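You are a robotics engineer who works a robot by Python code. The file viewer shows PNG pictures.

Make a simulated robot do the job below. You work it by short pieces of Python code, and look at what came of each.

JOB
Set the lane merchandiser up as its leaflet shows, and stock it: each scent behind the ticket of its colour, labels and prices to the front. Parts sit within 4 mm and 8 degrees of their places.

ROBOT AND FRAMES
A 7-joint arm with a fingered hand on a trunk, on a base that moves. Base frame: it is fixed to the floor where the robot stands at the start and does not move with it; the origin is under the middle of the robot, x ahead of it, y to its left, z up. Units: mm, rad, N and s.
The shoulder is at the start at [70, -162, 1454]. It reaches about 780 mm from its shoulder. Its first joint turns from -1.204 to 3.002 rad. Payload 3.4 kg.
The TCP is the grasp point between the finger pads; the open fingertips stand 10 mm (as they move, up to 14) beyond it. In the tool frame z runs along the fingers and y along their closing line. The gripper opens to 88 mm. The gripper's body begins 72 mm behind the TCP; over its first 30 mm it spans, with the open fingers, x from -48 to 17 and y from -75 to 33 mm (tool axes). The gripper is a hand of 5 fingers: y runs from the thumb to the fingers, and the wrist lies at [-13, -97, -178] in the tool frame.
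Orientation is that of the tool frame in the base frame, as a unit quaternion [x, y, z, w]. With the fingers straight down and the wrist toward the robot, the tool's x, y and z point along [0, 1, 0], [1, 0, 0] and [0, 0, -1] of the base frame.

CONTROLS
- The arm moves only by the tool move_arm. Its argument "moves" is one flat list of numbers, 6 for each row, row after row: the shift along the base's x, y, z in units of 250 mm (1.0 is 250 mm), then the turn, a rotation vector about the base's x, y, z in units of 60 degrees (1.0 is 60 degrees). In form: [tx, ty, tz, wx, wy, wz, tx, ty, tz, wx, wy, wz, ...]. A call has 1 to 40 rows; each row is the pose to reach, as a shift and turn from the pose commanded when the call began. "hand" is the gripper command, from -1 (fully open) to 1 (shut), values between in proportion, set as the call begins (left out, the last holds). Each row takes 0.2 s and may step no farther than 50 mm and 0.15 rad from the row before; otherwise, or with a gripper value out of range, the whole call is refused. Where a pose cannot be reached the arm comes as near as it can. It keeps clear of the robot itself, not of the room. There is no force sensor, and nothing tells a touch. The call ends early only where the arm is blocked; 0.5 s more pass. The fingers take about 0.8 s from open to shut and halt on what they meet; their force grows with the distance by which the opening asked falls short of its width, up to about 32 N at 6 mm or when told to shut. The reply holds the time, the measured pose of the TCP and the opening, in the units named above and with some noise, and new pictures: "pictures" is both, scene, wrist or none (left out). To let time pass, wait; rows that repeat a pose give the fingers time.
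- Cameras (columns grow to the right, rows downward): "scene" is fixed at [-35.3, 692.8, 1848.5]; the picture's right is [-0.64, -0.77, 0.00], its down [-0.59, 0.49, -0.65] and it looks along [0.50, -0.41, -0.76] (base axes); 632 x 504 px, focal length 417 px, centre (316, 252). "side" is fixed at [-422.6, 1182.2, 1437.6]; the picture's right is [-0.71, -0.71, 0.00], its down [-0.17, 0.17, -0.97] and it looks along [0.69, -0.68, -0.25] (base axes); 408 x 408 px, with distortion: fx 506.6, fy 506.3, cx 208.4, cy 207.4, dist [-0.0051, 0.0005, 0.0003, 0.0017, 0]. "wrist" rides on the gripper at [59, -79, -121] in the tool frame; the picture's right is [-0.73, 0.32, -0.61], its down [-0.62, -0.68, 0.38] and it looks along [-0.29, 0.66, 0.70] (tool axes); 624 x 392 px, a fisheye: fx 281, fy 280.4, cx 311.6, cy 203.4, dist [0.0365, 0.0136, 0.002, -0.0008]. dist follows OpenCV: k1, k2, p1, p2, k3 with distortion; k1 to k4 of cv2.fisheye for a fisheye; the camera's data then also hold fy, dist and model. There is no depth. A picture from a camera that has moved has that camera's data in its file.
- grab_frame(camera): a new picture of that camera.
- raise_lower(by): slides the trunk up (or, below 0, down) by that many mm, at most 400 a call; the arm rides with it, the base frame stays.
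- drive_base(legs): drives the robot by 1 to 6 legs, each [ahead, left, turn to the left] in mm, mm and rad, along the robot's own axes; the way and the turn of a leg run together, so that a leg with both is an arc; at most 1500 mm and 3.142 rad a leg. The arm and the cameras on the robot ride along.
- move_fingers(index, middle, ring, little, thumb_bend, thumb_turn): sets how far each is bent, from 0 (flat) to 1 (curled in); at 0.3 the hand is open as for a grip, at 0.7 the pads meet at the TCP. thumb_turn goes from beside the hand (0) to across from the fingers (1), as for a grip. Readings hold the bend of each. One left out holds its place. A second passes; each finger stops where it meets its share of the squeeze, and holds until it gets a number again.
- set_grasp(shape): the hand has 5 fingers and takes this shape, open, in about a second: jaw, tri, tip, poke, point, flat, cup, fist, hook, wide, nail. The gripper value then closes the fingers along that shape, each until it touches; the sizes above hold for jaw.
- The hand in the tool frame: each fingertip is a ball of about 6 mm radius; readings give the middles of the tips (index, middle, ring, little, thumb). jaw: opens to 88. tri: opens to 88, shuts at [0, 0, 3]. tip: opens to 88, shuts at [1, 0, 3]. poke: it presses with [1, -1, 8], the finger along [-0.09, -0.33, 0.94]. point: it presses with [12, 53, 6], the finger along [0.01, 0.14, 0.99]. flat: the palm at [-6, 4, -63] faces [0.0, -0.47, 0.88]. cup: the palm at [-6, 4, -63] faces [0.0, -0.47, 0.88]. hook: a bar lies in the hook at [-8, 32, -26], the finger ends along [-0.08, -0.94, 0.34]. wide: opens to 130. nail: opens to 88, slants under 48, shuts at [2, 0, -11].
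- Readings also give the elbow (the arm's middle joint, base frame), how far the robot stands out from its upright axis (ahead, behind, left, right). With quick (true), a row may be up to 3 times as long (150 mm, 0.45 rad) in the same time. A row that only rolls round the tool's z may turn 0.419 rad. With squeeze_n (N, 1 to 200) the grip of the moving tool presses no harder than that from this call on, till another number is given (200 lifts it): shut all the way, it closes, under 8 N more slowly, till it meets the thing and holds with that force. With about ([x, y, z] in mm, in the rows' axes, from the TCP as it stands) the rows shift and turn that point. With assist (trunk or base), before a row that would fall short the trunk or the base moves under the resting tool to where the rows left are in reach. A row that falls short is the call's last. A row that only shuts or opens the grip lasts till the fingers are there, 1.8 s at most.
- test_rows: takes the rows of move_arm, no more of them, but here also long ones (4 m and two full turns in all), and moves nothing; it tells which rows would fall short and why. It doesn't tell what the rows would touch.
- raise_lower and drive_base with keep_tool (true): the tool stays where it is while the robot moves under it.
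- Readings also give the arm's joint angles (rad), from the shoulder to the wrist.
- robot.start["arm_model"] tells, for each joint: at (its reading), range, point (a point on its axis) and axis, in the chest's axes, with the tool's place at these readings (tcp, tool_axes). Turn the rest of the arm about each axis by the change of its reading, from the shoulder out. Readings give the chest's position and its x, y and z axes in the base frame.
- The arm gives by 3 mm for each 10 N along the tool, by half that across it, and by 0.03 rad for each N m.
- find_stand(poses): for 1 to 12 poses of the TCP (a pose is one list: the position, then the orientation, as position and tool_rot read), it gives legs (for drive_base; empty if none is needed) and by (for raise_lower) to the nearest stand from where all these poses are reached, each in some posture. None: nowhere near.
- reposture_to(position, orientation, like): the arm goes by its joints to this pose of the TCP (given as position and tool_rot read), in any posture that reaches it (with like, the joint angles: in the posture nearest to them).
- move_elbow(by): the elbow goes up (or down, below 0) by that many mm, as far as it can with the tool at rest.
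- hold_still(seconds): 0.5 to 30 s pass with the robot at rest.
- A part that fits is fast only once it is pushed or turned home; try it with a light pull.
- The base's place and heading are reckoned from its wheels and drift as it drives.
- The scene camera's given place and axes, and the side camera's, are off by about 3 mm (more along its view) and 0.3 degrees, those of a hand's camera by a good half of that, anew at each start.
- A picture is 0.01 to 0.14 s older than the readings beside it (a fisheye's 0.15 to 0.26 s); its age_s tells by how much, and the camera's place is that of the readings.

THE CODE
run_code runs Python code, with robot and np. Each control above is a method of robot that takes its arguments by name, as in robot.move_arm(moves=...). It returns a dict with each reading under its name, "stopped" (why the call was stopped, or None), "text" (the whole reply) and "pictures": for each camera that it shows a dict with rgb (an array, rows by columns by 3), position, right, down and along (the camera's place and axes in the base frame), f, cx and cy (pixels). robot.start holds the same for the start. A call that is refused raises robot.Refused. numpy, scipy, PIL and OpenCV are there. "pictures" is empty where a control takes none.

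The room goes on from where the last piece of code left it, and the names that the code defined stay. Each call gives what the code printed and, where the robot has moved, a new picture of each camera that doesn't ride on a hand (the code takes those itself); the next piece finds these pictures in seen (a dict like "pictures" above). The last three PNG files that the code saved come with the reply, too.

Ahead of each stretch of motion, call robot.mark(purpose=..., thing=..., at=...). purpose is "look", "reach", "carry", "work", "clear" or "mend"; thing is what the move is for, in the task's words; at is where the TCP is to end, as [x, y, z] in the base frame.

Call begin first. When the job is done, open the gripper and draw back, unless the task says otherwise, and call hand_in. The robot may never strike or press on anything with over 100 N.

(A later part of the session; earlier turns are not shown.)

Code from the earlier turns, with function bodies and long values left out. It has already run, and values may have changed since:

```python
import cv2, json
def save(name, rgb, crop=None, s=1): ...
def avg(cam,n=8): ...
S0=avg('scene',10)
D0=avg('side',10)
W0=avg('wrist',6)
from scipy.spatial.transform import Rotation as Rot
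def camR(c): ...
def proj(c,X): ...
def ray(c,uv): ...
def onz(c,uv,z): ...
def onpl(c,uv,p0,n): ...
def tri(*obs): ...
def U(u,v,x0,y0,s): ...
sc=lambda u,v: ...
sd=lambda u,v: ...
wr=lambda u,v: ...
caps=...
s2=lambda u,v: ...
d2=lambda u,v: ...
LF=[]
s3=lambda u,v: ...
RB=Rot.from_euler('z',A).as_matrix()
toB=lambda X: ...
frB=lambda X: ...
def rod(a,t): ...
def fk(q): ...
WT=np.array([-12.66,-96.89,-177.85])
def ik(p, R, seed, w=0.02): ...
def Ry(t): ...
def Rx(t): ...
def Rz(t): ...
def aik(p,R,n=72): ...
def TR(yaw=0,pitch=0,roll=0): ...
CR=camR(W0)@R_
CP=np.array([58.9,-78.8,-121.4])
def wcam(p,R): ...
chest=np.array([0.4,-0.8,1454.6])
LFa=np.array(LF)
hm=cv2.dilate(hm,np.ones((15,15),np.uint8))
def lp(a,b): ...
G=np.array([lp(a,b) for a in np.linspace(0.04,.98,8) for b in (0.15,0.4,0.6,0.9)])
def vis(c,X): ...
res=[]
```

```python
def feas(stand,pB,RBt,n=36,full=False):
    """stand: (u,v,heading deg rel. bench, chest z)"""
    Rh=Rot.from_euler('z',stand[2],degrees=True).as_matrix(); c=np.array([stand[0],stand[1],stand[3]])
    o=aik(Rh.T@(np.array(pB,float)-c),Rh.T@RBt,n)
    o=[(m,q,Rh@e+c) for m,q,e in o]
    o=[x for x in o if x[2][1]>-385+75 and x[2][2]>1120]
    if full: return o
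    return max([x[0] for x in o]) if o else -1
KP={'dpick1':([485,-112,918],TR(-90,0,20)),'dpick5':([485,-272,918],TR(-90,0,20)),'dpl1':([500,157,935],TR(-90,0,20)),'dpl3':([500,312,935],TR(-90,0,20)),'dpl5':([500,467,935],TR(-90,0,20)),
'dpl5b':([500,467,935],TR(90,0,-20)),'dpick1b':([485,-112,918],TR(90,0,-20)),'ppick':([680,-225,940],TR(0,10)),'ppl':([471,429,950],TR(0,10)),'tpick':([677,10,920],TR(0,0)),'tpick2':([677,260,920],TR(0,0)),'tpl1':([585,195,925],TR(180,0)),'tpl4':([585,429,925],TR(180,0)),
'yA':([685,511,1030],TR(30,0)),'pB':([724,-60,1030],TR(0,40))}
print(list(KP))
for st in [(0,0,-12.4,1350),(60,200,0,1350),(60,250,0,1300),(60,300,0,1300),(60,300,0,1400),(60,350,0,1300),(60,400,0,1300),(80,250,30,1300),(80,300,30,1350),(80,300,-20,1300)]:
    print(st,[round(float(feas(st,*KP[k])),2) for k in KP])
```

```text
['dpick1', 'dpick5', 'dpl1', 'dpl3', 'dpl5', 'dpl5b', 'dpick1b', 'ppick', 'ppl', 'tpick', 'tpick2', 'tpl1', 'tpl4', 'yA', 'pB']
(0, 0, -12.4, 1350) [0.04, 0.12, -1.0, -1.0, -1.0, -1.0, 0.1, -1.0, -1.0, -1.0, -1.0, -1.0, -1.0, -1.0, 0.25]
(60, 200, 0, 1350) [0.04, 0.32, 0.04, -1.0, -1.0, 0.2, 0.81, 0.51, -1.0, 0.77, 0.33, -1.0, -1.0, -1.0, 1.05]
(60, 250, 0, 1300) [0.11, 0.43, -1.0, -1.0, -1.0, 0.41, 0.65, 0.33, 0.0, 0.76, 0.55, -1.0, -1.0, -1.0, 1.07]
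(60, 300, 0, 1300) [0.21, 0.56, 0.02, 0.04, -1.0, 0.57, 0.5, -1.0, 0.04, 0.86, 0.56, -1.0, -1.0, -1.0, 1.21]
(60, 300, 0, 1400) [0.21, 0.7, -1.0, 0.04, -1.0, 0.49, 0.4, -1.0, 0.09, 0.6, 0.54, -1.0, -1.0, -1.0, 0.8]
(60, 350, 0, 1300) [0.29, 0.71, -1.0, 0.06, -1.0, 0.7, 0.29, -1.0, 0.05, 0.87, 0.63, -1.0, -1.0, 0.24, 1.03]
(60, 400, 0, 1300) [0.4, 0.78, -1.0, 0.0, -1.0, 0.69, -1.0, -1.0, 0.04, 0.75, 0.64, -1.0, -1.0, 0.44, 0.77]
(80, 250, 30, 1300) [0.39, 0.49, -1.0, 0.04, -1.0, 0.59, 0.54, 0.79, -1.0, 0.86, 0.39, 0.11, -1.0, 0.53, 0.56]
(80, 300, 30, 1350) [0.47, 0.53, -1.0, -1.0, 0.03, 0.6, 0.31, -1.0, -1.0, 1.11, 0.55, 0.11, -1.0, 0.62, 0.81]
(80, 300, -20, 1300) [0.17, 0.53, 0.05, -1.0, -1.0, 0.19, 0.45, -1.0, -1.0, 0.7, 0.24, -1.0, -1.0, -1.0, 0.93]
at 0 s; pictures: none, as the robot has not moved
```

```python
BOT={k:toB(tri((S0,sc(*a)),(D0,sd(*b)))[0])[:2] for k,(a,b) in caps.items()}
def boxd(P,lo,hi):
    d=np.maximum(np.maximum(np.array(lo)-P,P-np.array(hi)),0); return np.linalg.norm(d,axis=-1)
def envd(P,skip=()):
    P=np.atleast_2d(P)
    ds=[P[:,1]+385,785-P[:,0],boxd(P,(372,-375,0),(785,627,865)),boxd(P,(660,-200,1160),(785,272,1176)),boxd(P,(750,-200,1110),(785,272,1176))]
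    ul=680+(P[:,2]-1174)*0.2
    ds.append(np.sqrt(np.maximum(ul-P[:,0],0)**2+np.maximum(np.abs(P[:,1]-52)-210,0)**2+np.maximum(np.abs(P[:,2]-1322)-150,0)**2))
    for k,b in BOT.items():
        if k in skip: continue
        r=np.hypot(P[:,0]-b[0],P[:,1]-b[1])
        ds.append(np.minimum(np.hypot(np.maximum(r-35,0),np.maximum(P[:,2]-1005,0)),np.hypot(np.maximum(r-17,0),np.maximum(P[:,2]-1045,0))))
    return np.min(ds,0)
def feas(stand,pB,RBt,n=36,full=False,skip=()):
    Rh=Rot.from_euler('z',stand[2],degrees=True).as_matrix(); c=np.array([stand[0],stand[1],stand[3]])
    o=aik(Rh.T@(np.array(pB,float)-c),Rh.T@RBt,n); W=np.array(pB)+RBt@WT; oo=[]
    for m,q,e in o:
        E=Rh@e+c
        if e[1]>-150 and e[0]<130: continue
        if envd(np.linspace(E,W,5),skip).min()<55: continue
        oo.append((m,q,E))
    if full: return oo
    return max([x[0] for x in oo]) if oo else -1
print(list(KP))
for st in [(u,v,h,z) for u in (0,80) for v in (300,420) for h in (0,25) for z in (1300,1454)]:
    print(st,[round(float(feas(st,*KP[k])),2) for k in KP])
```

```text
['dpick1', 'dpick5', 'dpl1', 'dpl3', 'dpl5', 'dpl5b', 'dpick1b', 'ppick', 'ppl', 'tpick', 'tpick2', 'tpl1', 'tpl4', 'yA', 'pB']
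(0, 300, 0, 1300) [0.26, 0.63, 0.03, 0.02, -1.0, 0.51, 0.35, -1.0, 0.14, 0.48, 0.5, -1.0, -1.0, -1.0, 0.77]
(0, 300, 0, 1454) [0.54, -1.0, 0.18, 0.05, -1.0, 0.23, -1.0, -1.0, 0.3, -1.0, -1.0, -1.0, -1.0, -1.0, -1.0]
(0, 300, 25, 1300) [0.51, 0.6, 0.01, -1.0, -1.0, 0.79, 0.33, -1.0, 0.04, 0.94, 0.64, -1.0, -1.0, 0.64, 1.06]
(0, 300, 25, 1454) [0.59, -1.0, 0.21, 0.14, -1.0, 0.87, -1.0, -1.0, 0.3, -1.0, -1.0, -1.0, -1.0, -1.0, -1.0]
(0, 420, 0, 1300) [0.49, -1.0, 0.09, 0.08, 0.01, 0.85, -1.0, -1.0, 0.11, -1.0, 0.76, -1.0, -1.0, -1.0, -1.0]
(0, 420, 0, 1454) [-1.0, -1.0, 0.3, 0.14, -1.0, 0.65, -1.0, -1.0, 0.48, -1.0, -1.0, -1.0, -1.0, -1.0, -1.0]
(0, 420, 25, 1300) [0.59, -1.0, 0.24, -1.0, 0.03, 0.61, -1.0, -1.0, 0.02, -1.0, 0.75, -1.0, -1.0, 0.7, -1.0]
(0, 420, 25, 1454) [0.5, -1.0, 0.32, 0.16, 0.11, 1.13, -1.0, -1.0, 0.5, -1.0, -1.0, -1.0, -1.0, 0.67, -1.0]
(80, 300, 0, 1300) [0.21, 0.55, 0.02, 0.05, -1.0, 0.58, 0.54, -1.0, -1.0, 0.84, 0.52, -1.0, -1.0, 0.09, 1.16]
(80, 300, 0, 1454) [0.48, 0.69, 0.04, 0.02, -1.0, 0.44, -1.0, -1.0, 0.28, -1.0, 0.42, -1.0, -1.0, -1.0, 0.57]
(80, 300, 25, 1300) [0.44, 0.48, -1.0, 0.02, -1.0, 0.52, 0.45, -1.0, -1.0, 0.96, 0.46, -1.0, -1.0, 0.54, 0.95]
(80, 300, 25, 1454) [0.53, 0.67, 0.07, 0.04, -1.0, 0.89, -1.0, -1.0, 0.21, 0.8, 0.74, -1.0, -1.0, 0.68, 0.84]
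(80, 420, 0, 1300) [0.46, 0.71, -1.0, -1.0, -1.0, 0.59, -1.0, -1.0, -1.0, 0.83, 0.64, -1.0, -1.0, 0.54, 0.8]
(80, 420, 0, 1454) [0.7, -1.0, 0.18, 0.03, 0.0, 0.8, -1.0, -1.0, 0.47, -1.0, 0.62, -1.0, -1.0, 0.38, -1.0]
(80, 420, 25, 1300) [0.46, 0.53, 0.18, -1.0, 0.03, 0.32, -1.0, -1.0, -1.0, 1.0, 0.66, -1.0, 0.06, 0.55, 0.9]
(80, 420, 25, 1454) [0.78, -1.0, 0.23, 0.03, 0.04, 0.85, -1.0, -1.0, 0.47, -1.0, 0.93, -1.0, -1.0, 0.76, -1.0]
at 0 s; pictures: none, as the robot has not moved
```

```python
import itertools,time
t0=time.time()
for h in (0,30,60,90):
  for v in (150,300,450,600):
    st=(90,v,h,1454)
    print(st,[round(float(feas(st,*KP[k],n=24)),2) for k in KP],[round(float(feas(st,[585,312,925],TR(180,0,r),n=24)),2) for r in (-30,0,30)])
print(time.time()-t0)
```

```text
(90, 150, 0, 1454) [0.23, 0.5, -1.0, -1.0, -1.0, -1.0, 0.96, -1.0, -1.0, 0.73, -1.0, -1.0, -1.0, -1.0, 0.95] [-1.0, -1.0, -1.0]
(90, 300, 0, 1454) [0.49, 0.75, -1.0, -1.0, -1.0, 0.46, -1.0, -1.0, 0.19, 0.43, 0.49, -1.0, -1.0, -1.0, 0.67] [-1.0, -1.0, -1.0]
(90, 450, 0, 1454) [0.79, -1.0, 0.21, -1.0, -1.0, 0.89, -1.0, -1.0, 0.5, -1.0, 0.71, -1.0, -1.0, 0.52, -1.0] [-1.0, -1.0, -1.0]
(90, 600, 0, 1454) [-1.0, -1.0, 0.47, 0.2, 0.0, 0.99, -1.0, -1.0, 0.67, -1.0, -1.0, -1.0, -1.0, 0.86, -1.0] [-1.0, -1.0, -1.0]
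(90, 150, 30, 1454) [0.24, 0.56, 0.01, 0.02, -1.0, 0.54, 0.86, 0.64, 0.13, 0.88, 0.62, -1.0, -1.0, -1.0, 0.94] [-1.0, -1.0, -1.0]
(90, 300, 30, 1454) [0.54, 0.65, -1.0, 0.01, 0.01, 0.86, -1.0, -1.0, 0.16, 0.89, 0.69, -1.0, -1.0, 0.73, 0.89] [-1.0, -1.0, -1.0]
(90, 450, 30, 1454) [0.74, -1.0, 0.33, -1.0, 0.0, 0.77, -1.0, -1.0, 0.5, -1.0, 0.99, -1.0, -1.0, 0.75, -1.0] [-1.0, 0.02, -1.0]
(90, 600, 30, 1454) [-1.0, -1.0, 0.55, 0.33, -1.0, 0.86, -1.0, -1.0, 0.48, -1.0, 0.64, -1.0, -1.0, 0.91, -1.0] [-1.0, -1.0, -1.0]
(90, 150, 60, 1454) [0.37, 0.63, 0.13, 0.11, -1.0, 0.76, 0.34, -1.0, 0.03, 0.71, 0.57, -1.0, -1.0, 0.69, 0.63] [-1.0, -1.0, -1.0]
(90, 300, 60, 1454) [0.62, -1.0, 0.16, 0.13, 0.11, 0.73, -1.0, -1.0, 0.28, 0.69, 0.76, -1.0, 0.13, 0.7, 0.47] [-1.0, -1.0, -1.0]
(90, 450, 60, 1454) [-1.0, -1.0, 0.46, 0.16, 0.12, 0.7, -1.0, -1.0, 0.34, -1.0, 0.74, -1.0, 0.3, 0.82, -1.0] [-1.0, 0.26, -1.0]
(90, 600, 60, 1454) [-1.0, -1.0, 0.7, 0.44, 0.16, 0.5, -1.0, -1.0, 0.17, -1.0, -1.0, -1.0, 0.21, 0.69, -1.0] [-1.0, -1.0, -1.0]
(90, 150, 90, 1454) [0.61, 0.43, 0.37, 0.24, 0.32, 0.77, -1.0, -1.0, 0.14, 0.66, 0.59, -1.0, -1.0, 0.77, 0.57] [-1.0, -1.0, -1.0]
(90, 300, 90, 1454) [0.46, -1.0, 0.55, 0.36, 0.25, 0.56, -1.0, -1.0, 0.2, -1.0, 0.59, -1.0, 0.22, 0.46, -1.0] [-1.0, 0.24, -1.0]
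(90, 450, 90, 1454) [-1.0, -1.0, 0.58, 0.54, 0.36, 0.27, -1.0, -1.0, 0.04, -1.0, 0.61, -1.0, 0.21, 0.54, -1.0] [-1.0, -1.0, -1.0]
(90, 600, 90, 1454) [-1.0, -1.0, -1.0, 0.58, 0.53, 0.19, -1.0, -1.0, 0.02, -1.0, -1.0, -1.0, -1.0, 0.38, -1.0] [-1.0, -1.0, -1.0]
2.961622953414917
at 0 s; pictures: none, as the robot has not moved
```

```python
out=[]
for u in (40,85):
 for h in (45,60,75,90,105):
  for v in (50,100,150,200,250,300):
   for z in (1380,1454):
    st=(u,v,h,z)
    for r in (0,15,30):
        R=TR(-90,0,r)
        ms=[float(feas(st,p,R,n=24)) for p in ([485,-112,918],[485,-272,918],[500,157,935],[500,312,935],[500,467,935])]
        out.append((round(min(ms),2),st,r,np.round(ms,2)))
out.sort(key=lambda x:-x[0])
for o in out[:15]: 
    st=o[1]; print(o,[round(float(feas(st,*KP[k],n=24)),2) for k in ('ppick','ppl','tpick','tpick2','yA','pB')])
```

```text
(0.39, (40, 100, 105, 1380), 30, array([0.56, 0.39, 0.4 , 0.43, 0.44])) [-1.0, 0.3, 0.53, 0.46, 0.92, 0.41]
(0.34, (40, 150, 90, 1380), 15, array([0.62, 0.44, 0.41, 0.34, 0.4 ])) [-1.0, 0.18, 0.53, 0.48, 0.79, 0.58]
(0.33, (85, 100, 105, 1454), 30, array([0.64, 0.34, 0.42, 0.33, 0.37])) [-1.0, 0.23, 0.57, 0.63, 1.0, 0.5]
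(0.32, (40, 200, 75, 1380), 0, array([0.53, 0.48, 0.43, 0.34, 0.32])) [-1.0, 0.0, 0.78, 0.61, 0.66, 0.66]
(0.3, (85, 100, 105, 1380), 30, array([0.48, 0.45, 0.31, 0.3 , 0.4 ])) [-1.0, 0.25, 0.53, 0.41, 0.86, 0.4]
(0.29, (85, 150, 90, 1380), 15, array([0.67, 0.37, 0.35, 0.29, 0.34])) [-1.0, 0.06, 0.57, 0.42, 0.64, 0.51]
(0.29, (85, 150, 105, 1380), 30, array([0.47, 0.31, 0.35, 0.29, 0.37])) [-1.0, 0.21, 0.46, 0.49, 0.75, 0.43]
(0.28, (40, 150, 90, 1380), 30, array([0.55, 0.39, 0.29, 0.28, 0.34])) [-1.0, 0.18, 0.53, 0.48, 0.79, 0.58]
(0.28, (40, 100, 105, 1380), 15, array([0.59, 0.32, 0.28, 0.38, 0.29])) [-1.0, 0.3, 0.53, 0.46, 0.92, 0.41]
(0.28, (85, 100, 90, 1380), 15, array([0.6 , 0.46, 0.28, 0.3 , 0.32])) [-1.0, 0.06, 0.5, 0.52, 0.63, 0.49]
(0.28, (85, 150, 90, 1454), 15, array([0.57, 0.38, 0.45, 0.28, 0.33])) [-1.0, 0.14, 0.68, 0.61, 0.79, 0.59]
(0.28, (85, 100, 105, 1380), 15, array([0.58, 0.38, 0.28, 0.36, 0.33])) [-1.0, 0.25, 0.53, 0.41, 0.86, 0.4]
(0.28, (85, 100, 105, 1454), 15, array([0.56, 0.36, 0.66, 0.45, 0.28])) [-1.0, 0.23, 0.57, 0.63, 1.0, 0.5]
(0.27, (85, 200, 90, 1380), 15, array([0.59, 0.32, 0.33, 0.27, 0.31])) [-1.0, 0.07, 0.53, 0.43, 0.81, 0.46]
(0.27, (85, 50, 105, 1380), 30, array([0.45, 0.48, 0.27, 0.33, 0.3 ])) [-1.0, 0.28, 0.58, 0.46, 0.61, 0.37]
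at 0 s; pictures: none, as the robot has not moved
```

```python
from scipy.spatial.transform import Slerp
ST={'p':np.array(robot.start['position'],float),'R':Rot.from_quat(robot.start['tool_rot']).as_matrix(),'last':robot.start}
def meas(r=None):
    r=r or ST['last']; return toB(r['position']),RB.T@Rot.from_quat(r['tool_rot']).as_matrix()
def cmd(): return toB(ST['p']),RB.T@ST['R']
def sync(r):
    ST['last']=r; ST['p']=np.array(r['position'],float); ST['R']=Rot.from_quat(r['tool_rot']).as_matrix()
def path(wps,vmax=44.,wmax=0.135,blend=35.,vend=None,start=None):
    """wps: [(pB,RB)], returns list of (p,R) rows in bench frame, corners rounded, eased"""
    p0,R0=start or cmd(); Ps=[p0]; Rs=[R0]
    for w in wps:
        Ps.append(np.array(w[0],float)); Rs.append(Rs[-1] if len(w)<2 or w[1] is None else w[1])
    P=[];Q=[];V=[]
    for i in range(len(Ps)-1):
        d=np.linalg.norm(Ps[i+1]-Ps[i]); rv=Rot.from_matrix(Rs[i+1]@Rs[i].T).as_rotvec()
        L=max(d,np.linalg.norm(rv)*vmax/wmax,1e-3); n=max(int(np.ceil(L)),1)
        vv=wps[i][2] if len(wps[i])>2 else vmax
        for k in range(n):
            t=k/n; P.append(Ps[i]*(1-t)+Ps[i+1]*t); Q.append((Rot.from_rotvec(rv*t)*Rot.from_matrix(Rs[i])).as_quat()); V.append(vv)
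    P.append(Ps[-1]); Q.append(Rot.from_matrix(Rs[-1]).as_quat()); V.append(V[-1])
    P=np.array(P);Q=np.array(Q);V=np.array(V,float)
    for i in range(1,len(Q)):
        if Q[i]@Q[i-1]<0: Q[i]=-Q[i]
    N=len(P); P2=P.copy(); Q2=Q.copy()
    for i in range(N):
        h=int(min(blend,i,N-1-i))
        if h>0: P2[i]=P[i-h:i+h+1].mean(0); Q2[i]=Q[i-h:i+h+1].mean(0)
    rows=[]; s=0.; v=0.; acc=16.
    while s<N-1-1e-6:
        i=int(s); rem=N-1-s
        lim=min(np.sqrt(V[j]**2+2*acc*max(j-s-V[j],0)*0.6) for j in range(i,min(N,i+90)))
        v=min(v+acc,lim,max(np.sqrt(2*acc*rem*0.6),4))
        s=min(s+v,N-1)
        if N-1-s<1.5: s=N-1
        i=min(int(s),N-2); t=s-i
        rows.append((P2[i]*(1-t)+P2[i+1]*t,Rot.from_quat(Q2[i]*(1-t)+Q2[i+1]*t).as_matrix()))
    return rows
def flat(rows):
    out=[]
    for p,R in rows:
        out+=list((frB(p)-ST['p'])/250)+list(Rot.from_matrix(RB@R@ST['R'].T).as_rotvec()/np.radians(60))
    return [float(x) for x in out]
def rep(r):
    p,R=meas(r); pc,Rc=cmd()
    print('t',r['time_s'],'p',p.round(1),'err',(p-pc).round(1),'rot err',np.degrees(Rot.from_matrix(R@Rc.T).as_rotvec()).round(2),'grip',r['grip_width'],'stopped',r['stopped'])
    print('   q',np.round(r['joint angles'],2),'elbow',toB(r['elbow']).round(),'chest',toB(r['chest position']).round())
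def run(rows,quiet=False,**kw):
    while rows:
        part,rows=rows[:40],rows[40:]
        r=robot.move_arm(moves=flat(part),**kw); kw.pop('hand',None)
        ST['last']=r; ST['p']=frB(part[-1][0]); ST['R']=RB@part[-1][1]
        if r['stopped']:
            print(r['text']); rep(r); sync(r); raise RuntimeError('stopped')
    if not quiet: rep(r)
    return r
def go(wps,vmax=44.,blend=35.,**kw): return run(path(wps,vmax=vmax,blend=blend),**kw)
def test(wps,**k):
    rows=path(wps,**k); 
    if len(rows)>40: rows=[rows[i] for i in np.linspace(0,len(rows)-1,40).round().astype(int)]
    r=robot.test_rows(moves=flat(rows)); print(len(rows),r['text']); return r
def mark(purpose,thing,pB): robot.mark(purpose=purpose,thing=thing,at=[float(x) for x in frB(pB)])
def camB(c):
    d=dict(c)
    for k in ('position','right','down','along'): d[k]=toB(c[k])
    return d
WP={}
def shot(name,n=4,cam='wrist'):
    c=camB(avg(cam,n)); c['cmd']=cmd(); c['last']=ST['last']; WP[name]=c; return c
SB=camB(S0); DB=camB(D0); WP['w0']=camB(W0)
wA=([400,40,1190],TR(-25,20,25)); wB=([525,-60,1255],TR(-45,40,45))
test([([300,85,1080],TR(-18,8,8)),wA,wB])
```

```text
12 would fall short: row 1, 2, 3, 4, 5 (row 1: the arm would meet the robot's body; short by 4.0 mm and 0.0 rad; another posture of the arm reaches the last pose; with assist the robot looks for a place from which the rows are in reach)
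fingertips at the last pose, as now bent (base frame): [[560.0, 39.0, 1289.0], [562.0, 27.0, 1281.0], [559.0, 15.0, 1275.0], [546.0, -1.0, 1276.0], [495.0, 76.0, 1223.0]]
at 0 s; pictures: scene, side
```

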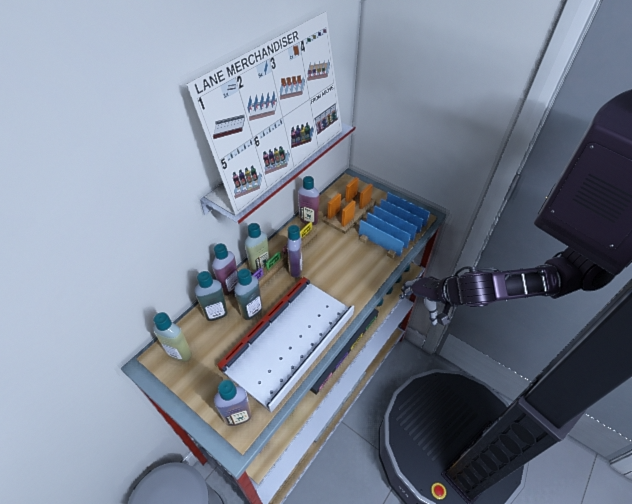

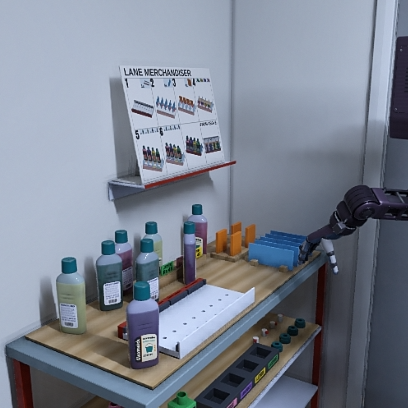

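```python
for w1,wa in [(([330,50,1020],TR(-15,18,5)),([430,0,1170],TR(-25,28,25))),(([320,20,1020],TR(-12,20,0)),([440,-20,1170],TR(-20,30,20))),(([350,60,1010],TR(-12,20,0)),([450,0,1170],TR(-20,30,20)))]:
    test([w1,wa,wB])
```

```text
12 every row is in reach
fingertips at the last pose, as now bent (base frame): [[560.0, 39.0, 1289.0], [562.0, 27.0, 1281.0], [559.0, 15.0, 1275.0], [546.0, -1.0, 1276.0], [495.0, 76.0, 1223.0]]
12 every row is in reach
fingertips at the last pose, as now bent (base frame): [[560.0, 39.0, 1289.0], [562.0, 27.0, 1281.0], [559.0, 15.0, 1275.0], [546.0, -1.0, 1276.0], [495.0, 76.0, 1223.0]]
13 every row is in reach
fingertips at the last pose, as now bent (base frame): [[560.0, 39.0, 1289.0], [562.0, 27.0, 1281.0], [559.0, 15.0, 1275.0], [546.0, -1.0, 1276.0], [495.0, 76.0, 1223.0]]
at 0 s; pictures: scene, side
```

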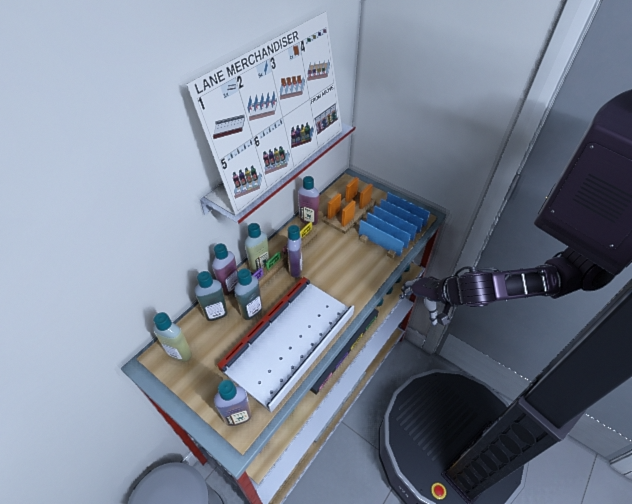

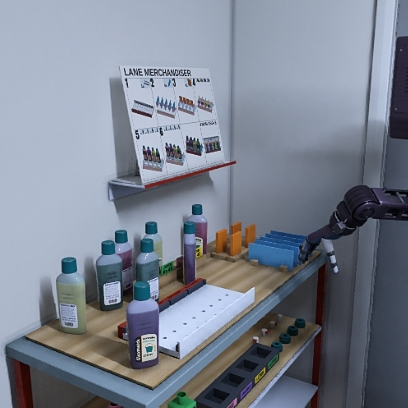

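```python
mark('look','leaflet',wB[0])
go([([350,55,1020],TR(-14,18,5)),([480,20,1120],TR(-20,25,25))])
c=shot('l1'); save('a.png',c['rgb'],s=2.5)
go([wB])
c=shot('l2',8); save('b.png',c['rgb'],(0,0,400,330),4)
```

```text
t 2.2 p [ 482.1   18.5 1120.7] err [ 2.1 -1.5  0.7] rot err [0.12 0.09 0.23] grip 87.7 stopped None
   q [ 0.27  0.07 -0.97  1.83 -0.56 -1.08  1.3 ] elbow [ 129. -194. 1160.] chest [  -1.   -1. 1454.]
t 4.4 p [ 528.5  -59.2 1254.9] err [ 3.5  0.8 -0.1] rot err [ 0.09 -0.17  0.11] grip 87.7 stopped None
   q [ 0.32  0.08 -0.82  1.99 -0.81 -1.07  1.46] elbow [ 145. -204. 1165.] chest [  -1.   -2. 1454.]
at 4 s; pictures: scene, side, a.png, b.png
```

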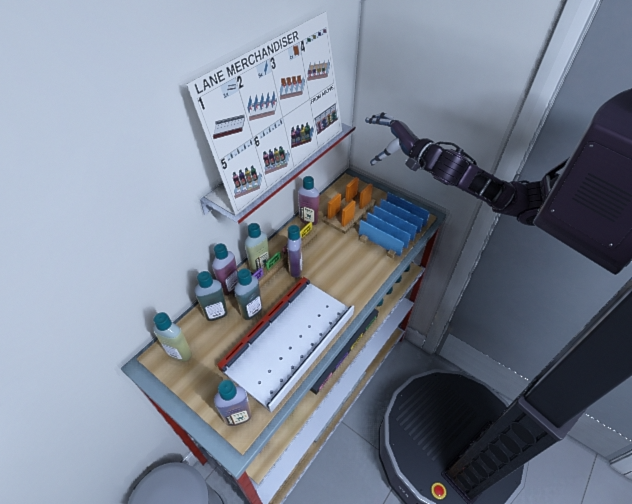

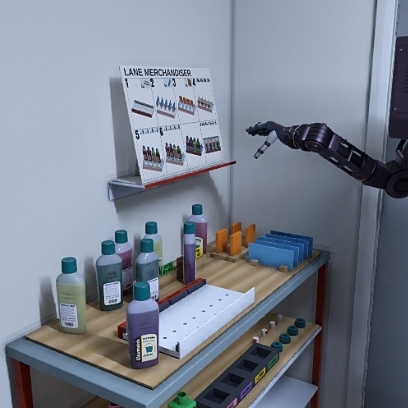

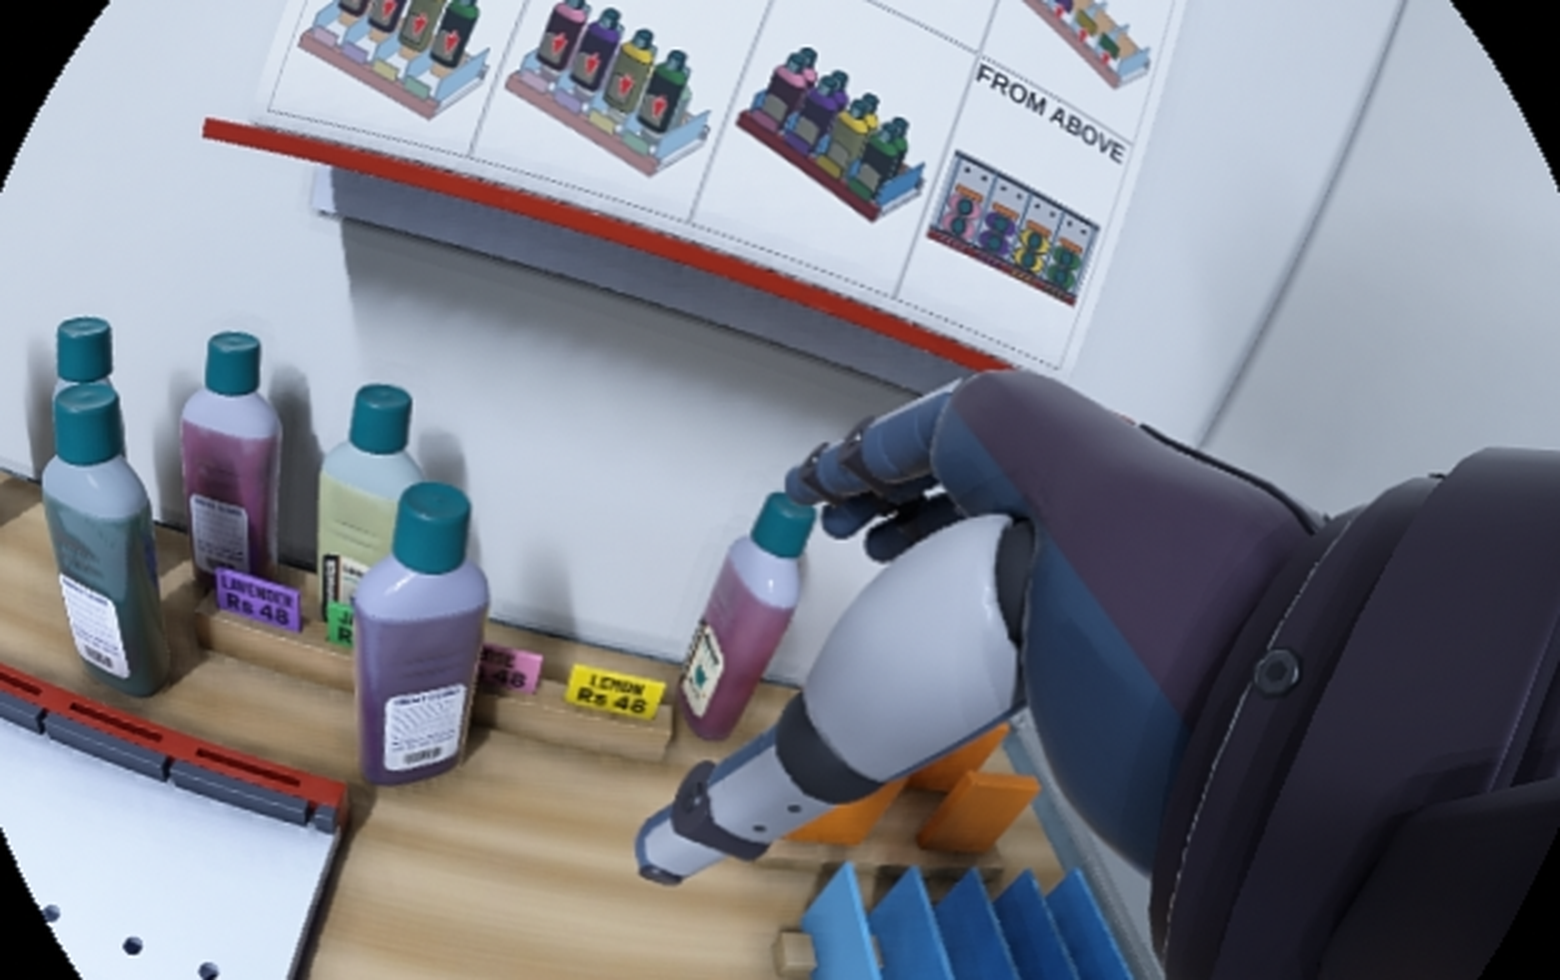

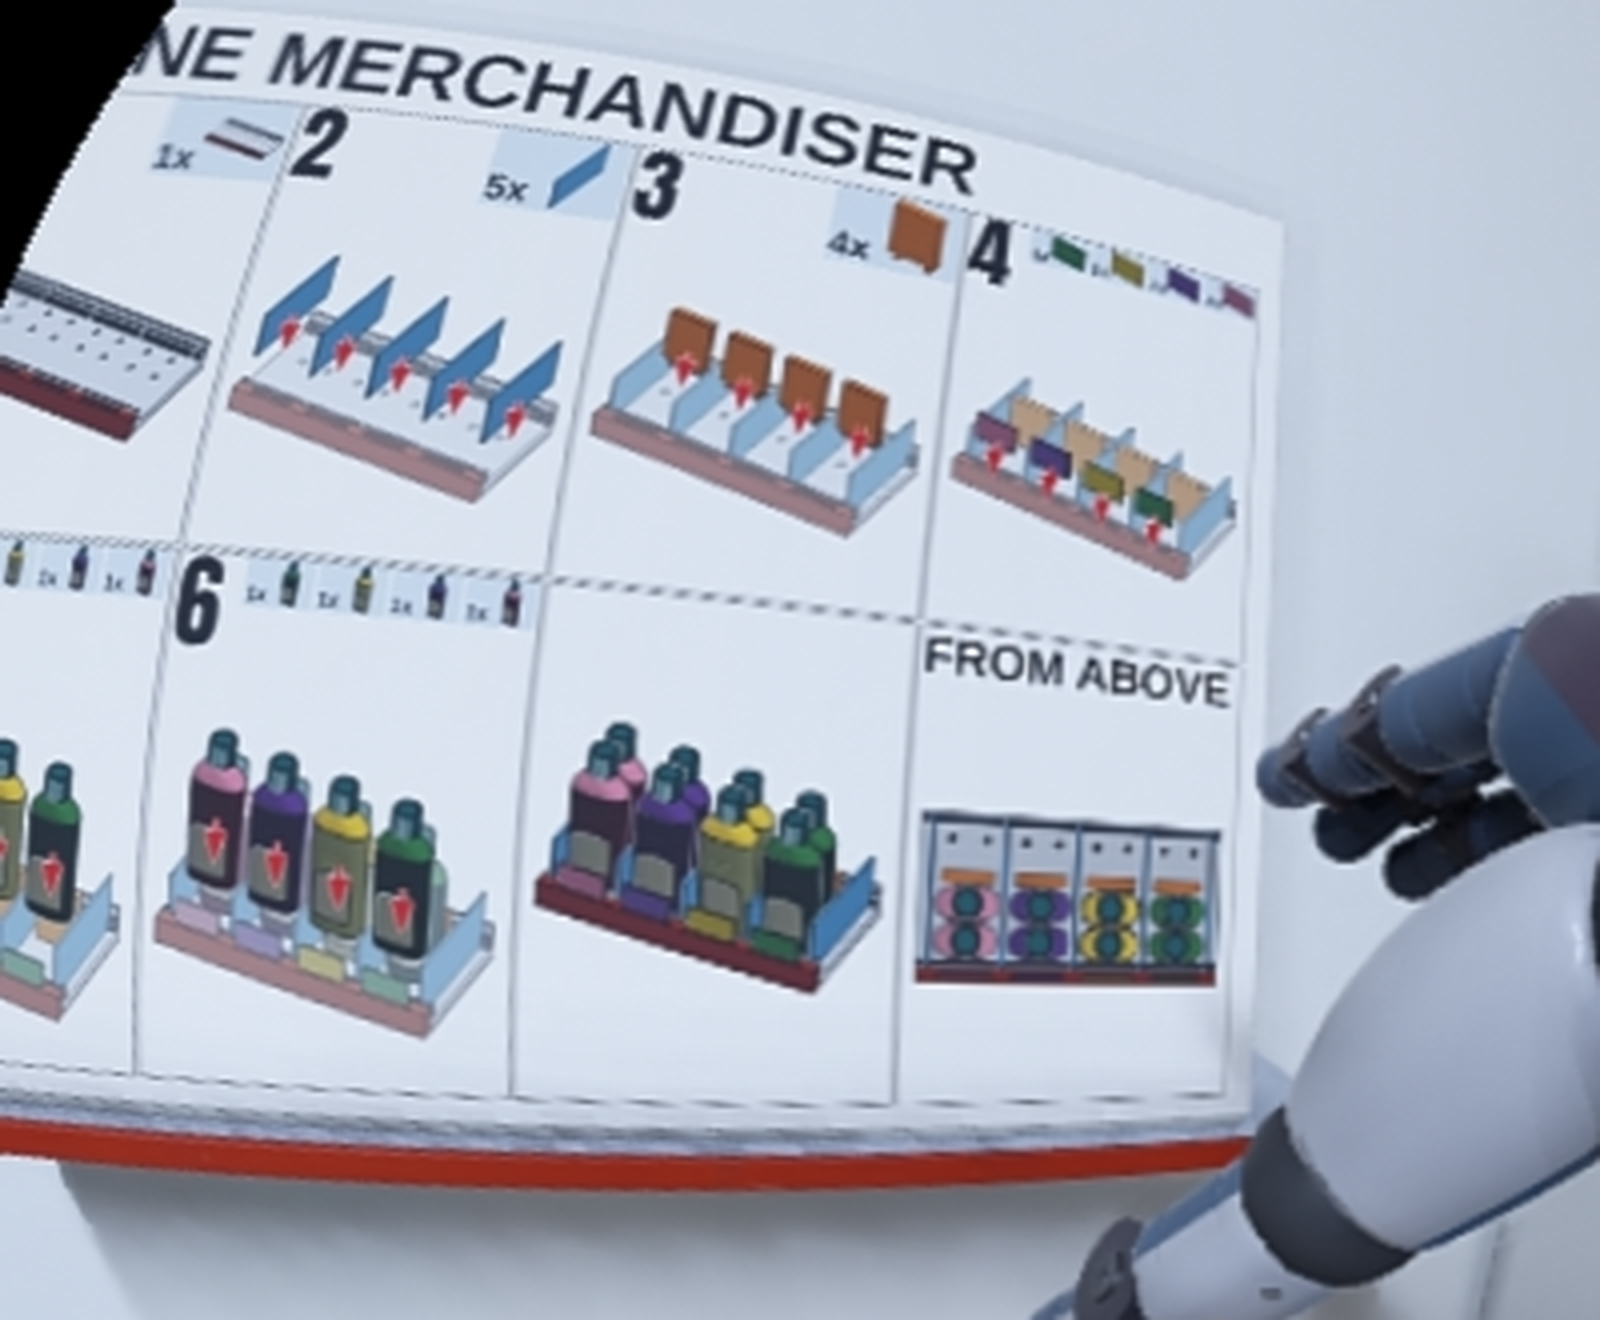

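```python
def ortho(c,o,ex,ey,w,h,s):
    X,Y=np.meshgrid(np.arange(int(w*s))/s,np.arange(int(h*s))/s)
    P=np.array(o,float)+X[...,None]*np.array(ex,float)+Y[...,None]*np.array(ey,float)
    uv=proj(c,P).astype(np.float32)
    return cv2.remap(np.clip(c['rgb'],0,255).astype(np.uint8),uv[...,0],uv[...,1],cv2.INTER_CUBIC)
LB=toB(LFa); ex=LB[1]-LB[0]; ex/=np.linalg.norm(ex); ey=LB[3]-LB[0]; ey-=ex*(ey@ex); ey/=np.linalg.norm(ey)
im=ortho(WP['l2'],LB[0]+ex*205+ey*170,ex,ey,215,125,7); save('a.png',im)
im=ortho(WP['l2'],LB[0]+ex*100+ey*30,ex,ey,320,130,5); save('b.png',im)
fs=[robot.grab_frame(camera='wrist')['pictures']['wrist'] for _ in range(6)]
for f in fs: print(f['position'],f['along'].round(4).tolist(),f['age_s'])
p,R=cmd(); print('nominal cam',frB(p+R@CP)); p,R=meas(); print(frB(p+R@CP))
print(ST['last']['text'])
```

```text
[ 383.9   93.8 1302.3] [0.9566, -0.2695, -0.1106] 0.205
[ 383.9   93.8 1302.3] [0.9566, -0.2695, -0.1106] 0.205
[ 383.9   93.8 1302.3] [0.9566, -0.2695, -0.1106] 0.205
[ 383.9   93.8 1302.3] [0.9566, -0.2695, -0.1106] 0.205
[ 383.9   93.8 1302.3] [0.9566, -0.2695, -0.1106] 0.205
[ 383.9   93.8 1302.3] [0.9566, -0.2695, -0.1106] 0.205
nominal cam [ 381.93   93.58 1302.01]
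[ 385.     94.76 1301.63]
time_s: 4.4
position: [528.9, 55.7, 1254.9]
tool_rot: [0.698, 0.532, 0.469, 0.104]
grip_width: 87.7
shape: jaw
bend: [0.3, 0.3, 0.3, 0.3, 0.3, 0.97]
fingertips: [[5.4, 49.3, 1.8], [-8.7, 50.3, 3.4], [-23.1, 50.3, -0.3], [-35.8, 47.6, -15.7], [0.2, -50.4, 0.8]]
joint angles: [0.325, 0.082, -0.815, 1.988, -0.812, -1.066, 1.464]
elbow: [185.8, -167.8, 1165.0]
joints allow a turn about the tool's z of: [0.349, -3.142]
trunk travel left (down, up): [-940.0, 0.0]
robot x, y, heading: [0.4, 2.5, 0.0]
stands out: [571.0, 261.0, 261.0, 261.0]
chest position: [-0.3, -1.9, 1454.5]
chest axes: [[1.0, 0.0, -0.0004], [0.0, 1.0, 0.0008], [0.0004, -0.0008, 1.0]]
at 4 s; pictures: a.png, b.png
```

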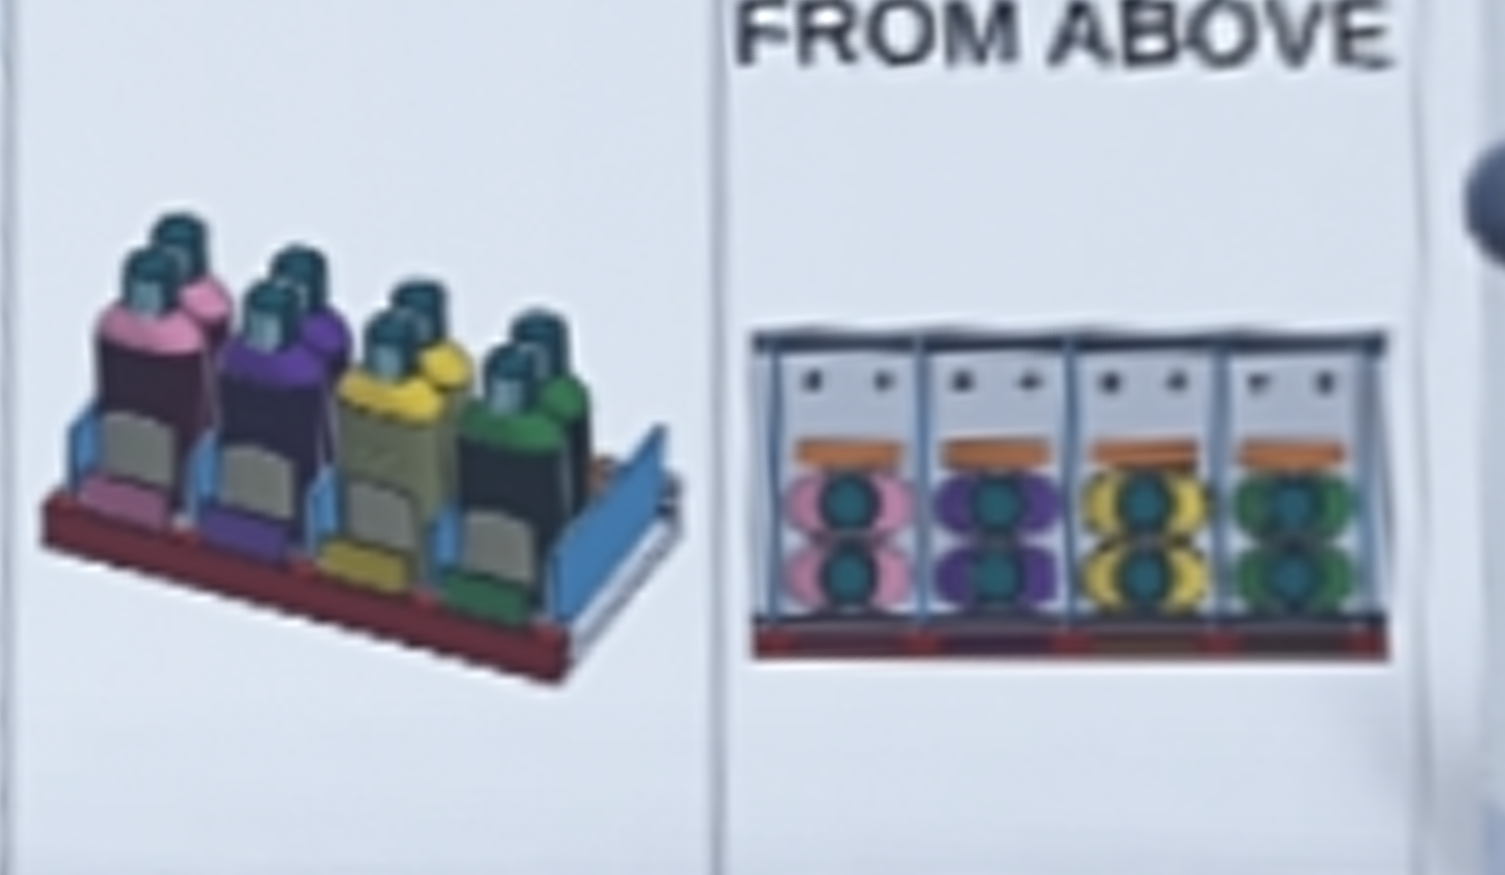

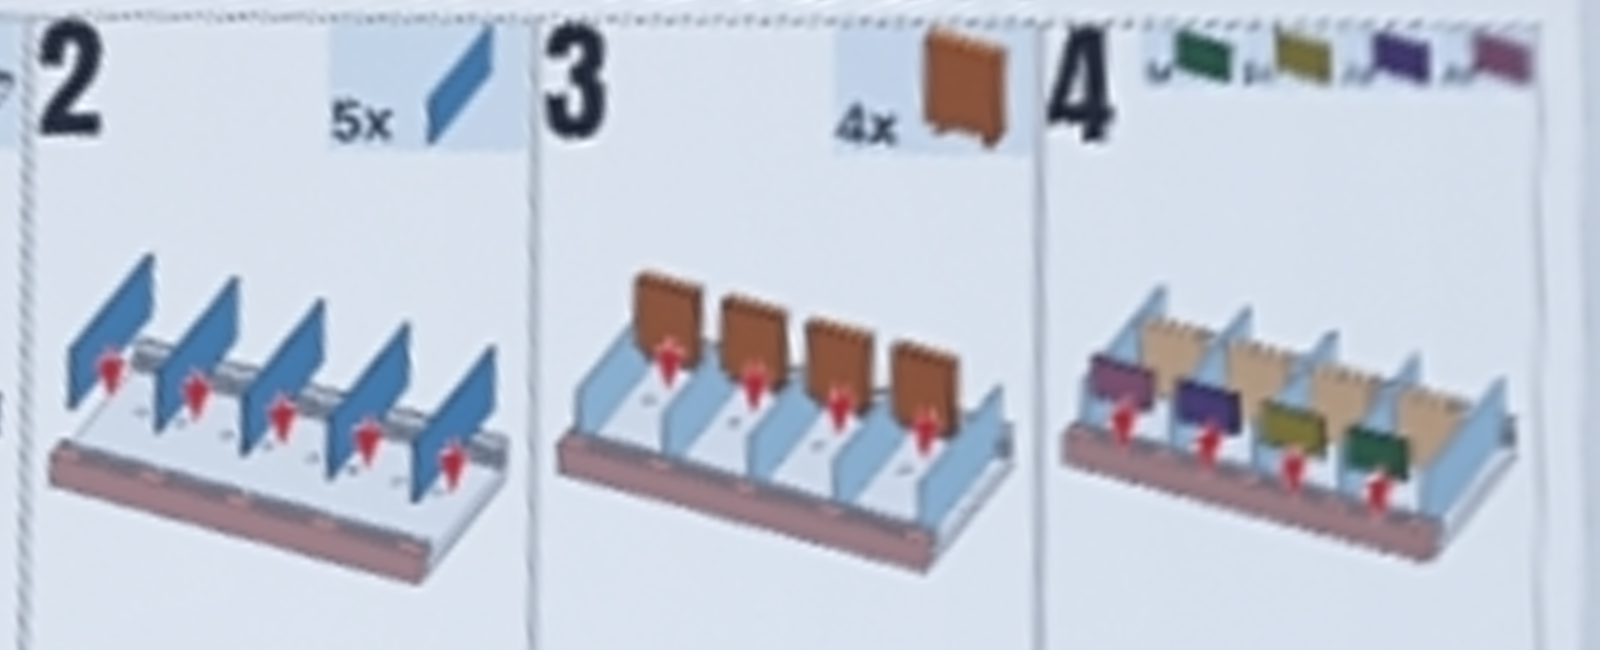

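```python
save('a.png',WP['l1']['rgb'],(0,190,290,392),5.5)
save('b.png',SB['rgb'],(205,265,365,420),9)
print(toB(S0['position']),toB(D0['position']))
for k,c in WP.items():
    if 'cmd' in c:
        p,R=c['cmd']; pm,Rm=meas(c['last']); Rc=camR(c).T@CR
        print(k,'cam in cmd',R.T@(c['position']-p),'in meas',Rm.T@(c['position']-pm),'rot cmd',np.degrees(Rot.from_matrix(Rc@R.T).as_rotvec()),'rot meas',np.degrees(Rot.from_matrix(Rc@Rm.T).as_rotvec()))
```

```text
[ 114.29  684.22 1848.5 ] [-158.88 1245.37 1437.6 ]
l1 cam in cmd [  58.27  -75.98 -121.49] in meas [  59.58  -78.83 -121.16] rot cmd [0.14 0.11 0.23] rot meas [ 0.03  0.02 -0.01]
l2 cam in cmd [  59.24  -77.44 -119.98] in meas [  58.46  -78.68 -122.95] rot cmd [ 0.21 -0.1   0.11] rot meas [ 0.12  0.08 -0.  ]
at 4 s; pictures: a.png, b.png
```

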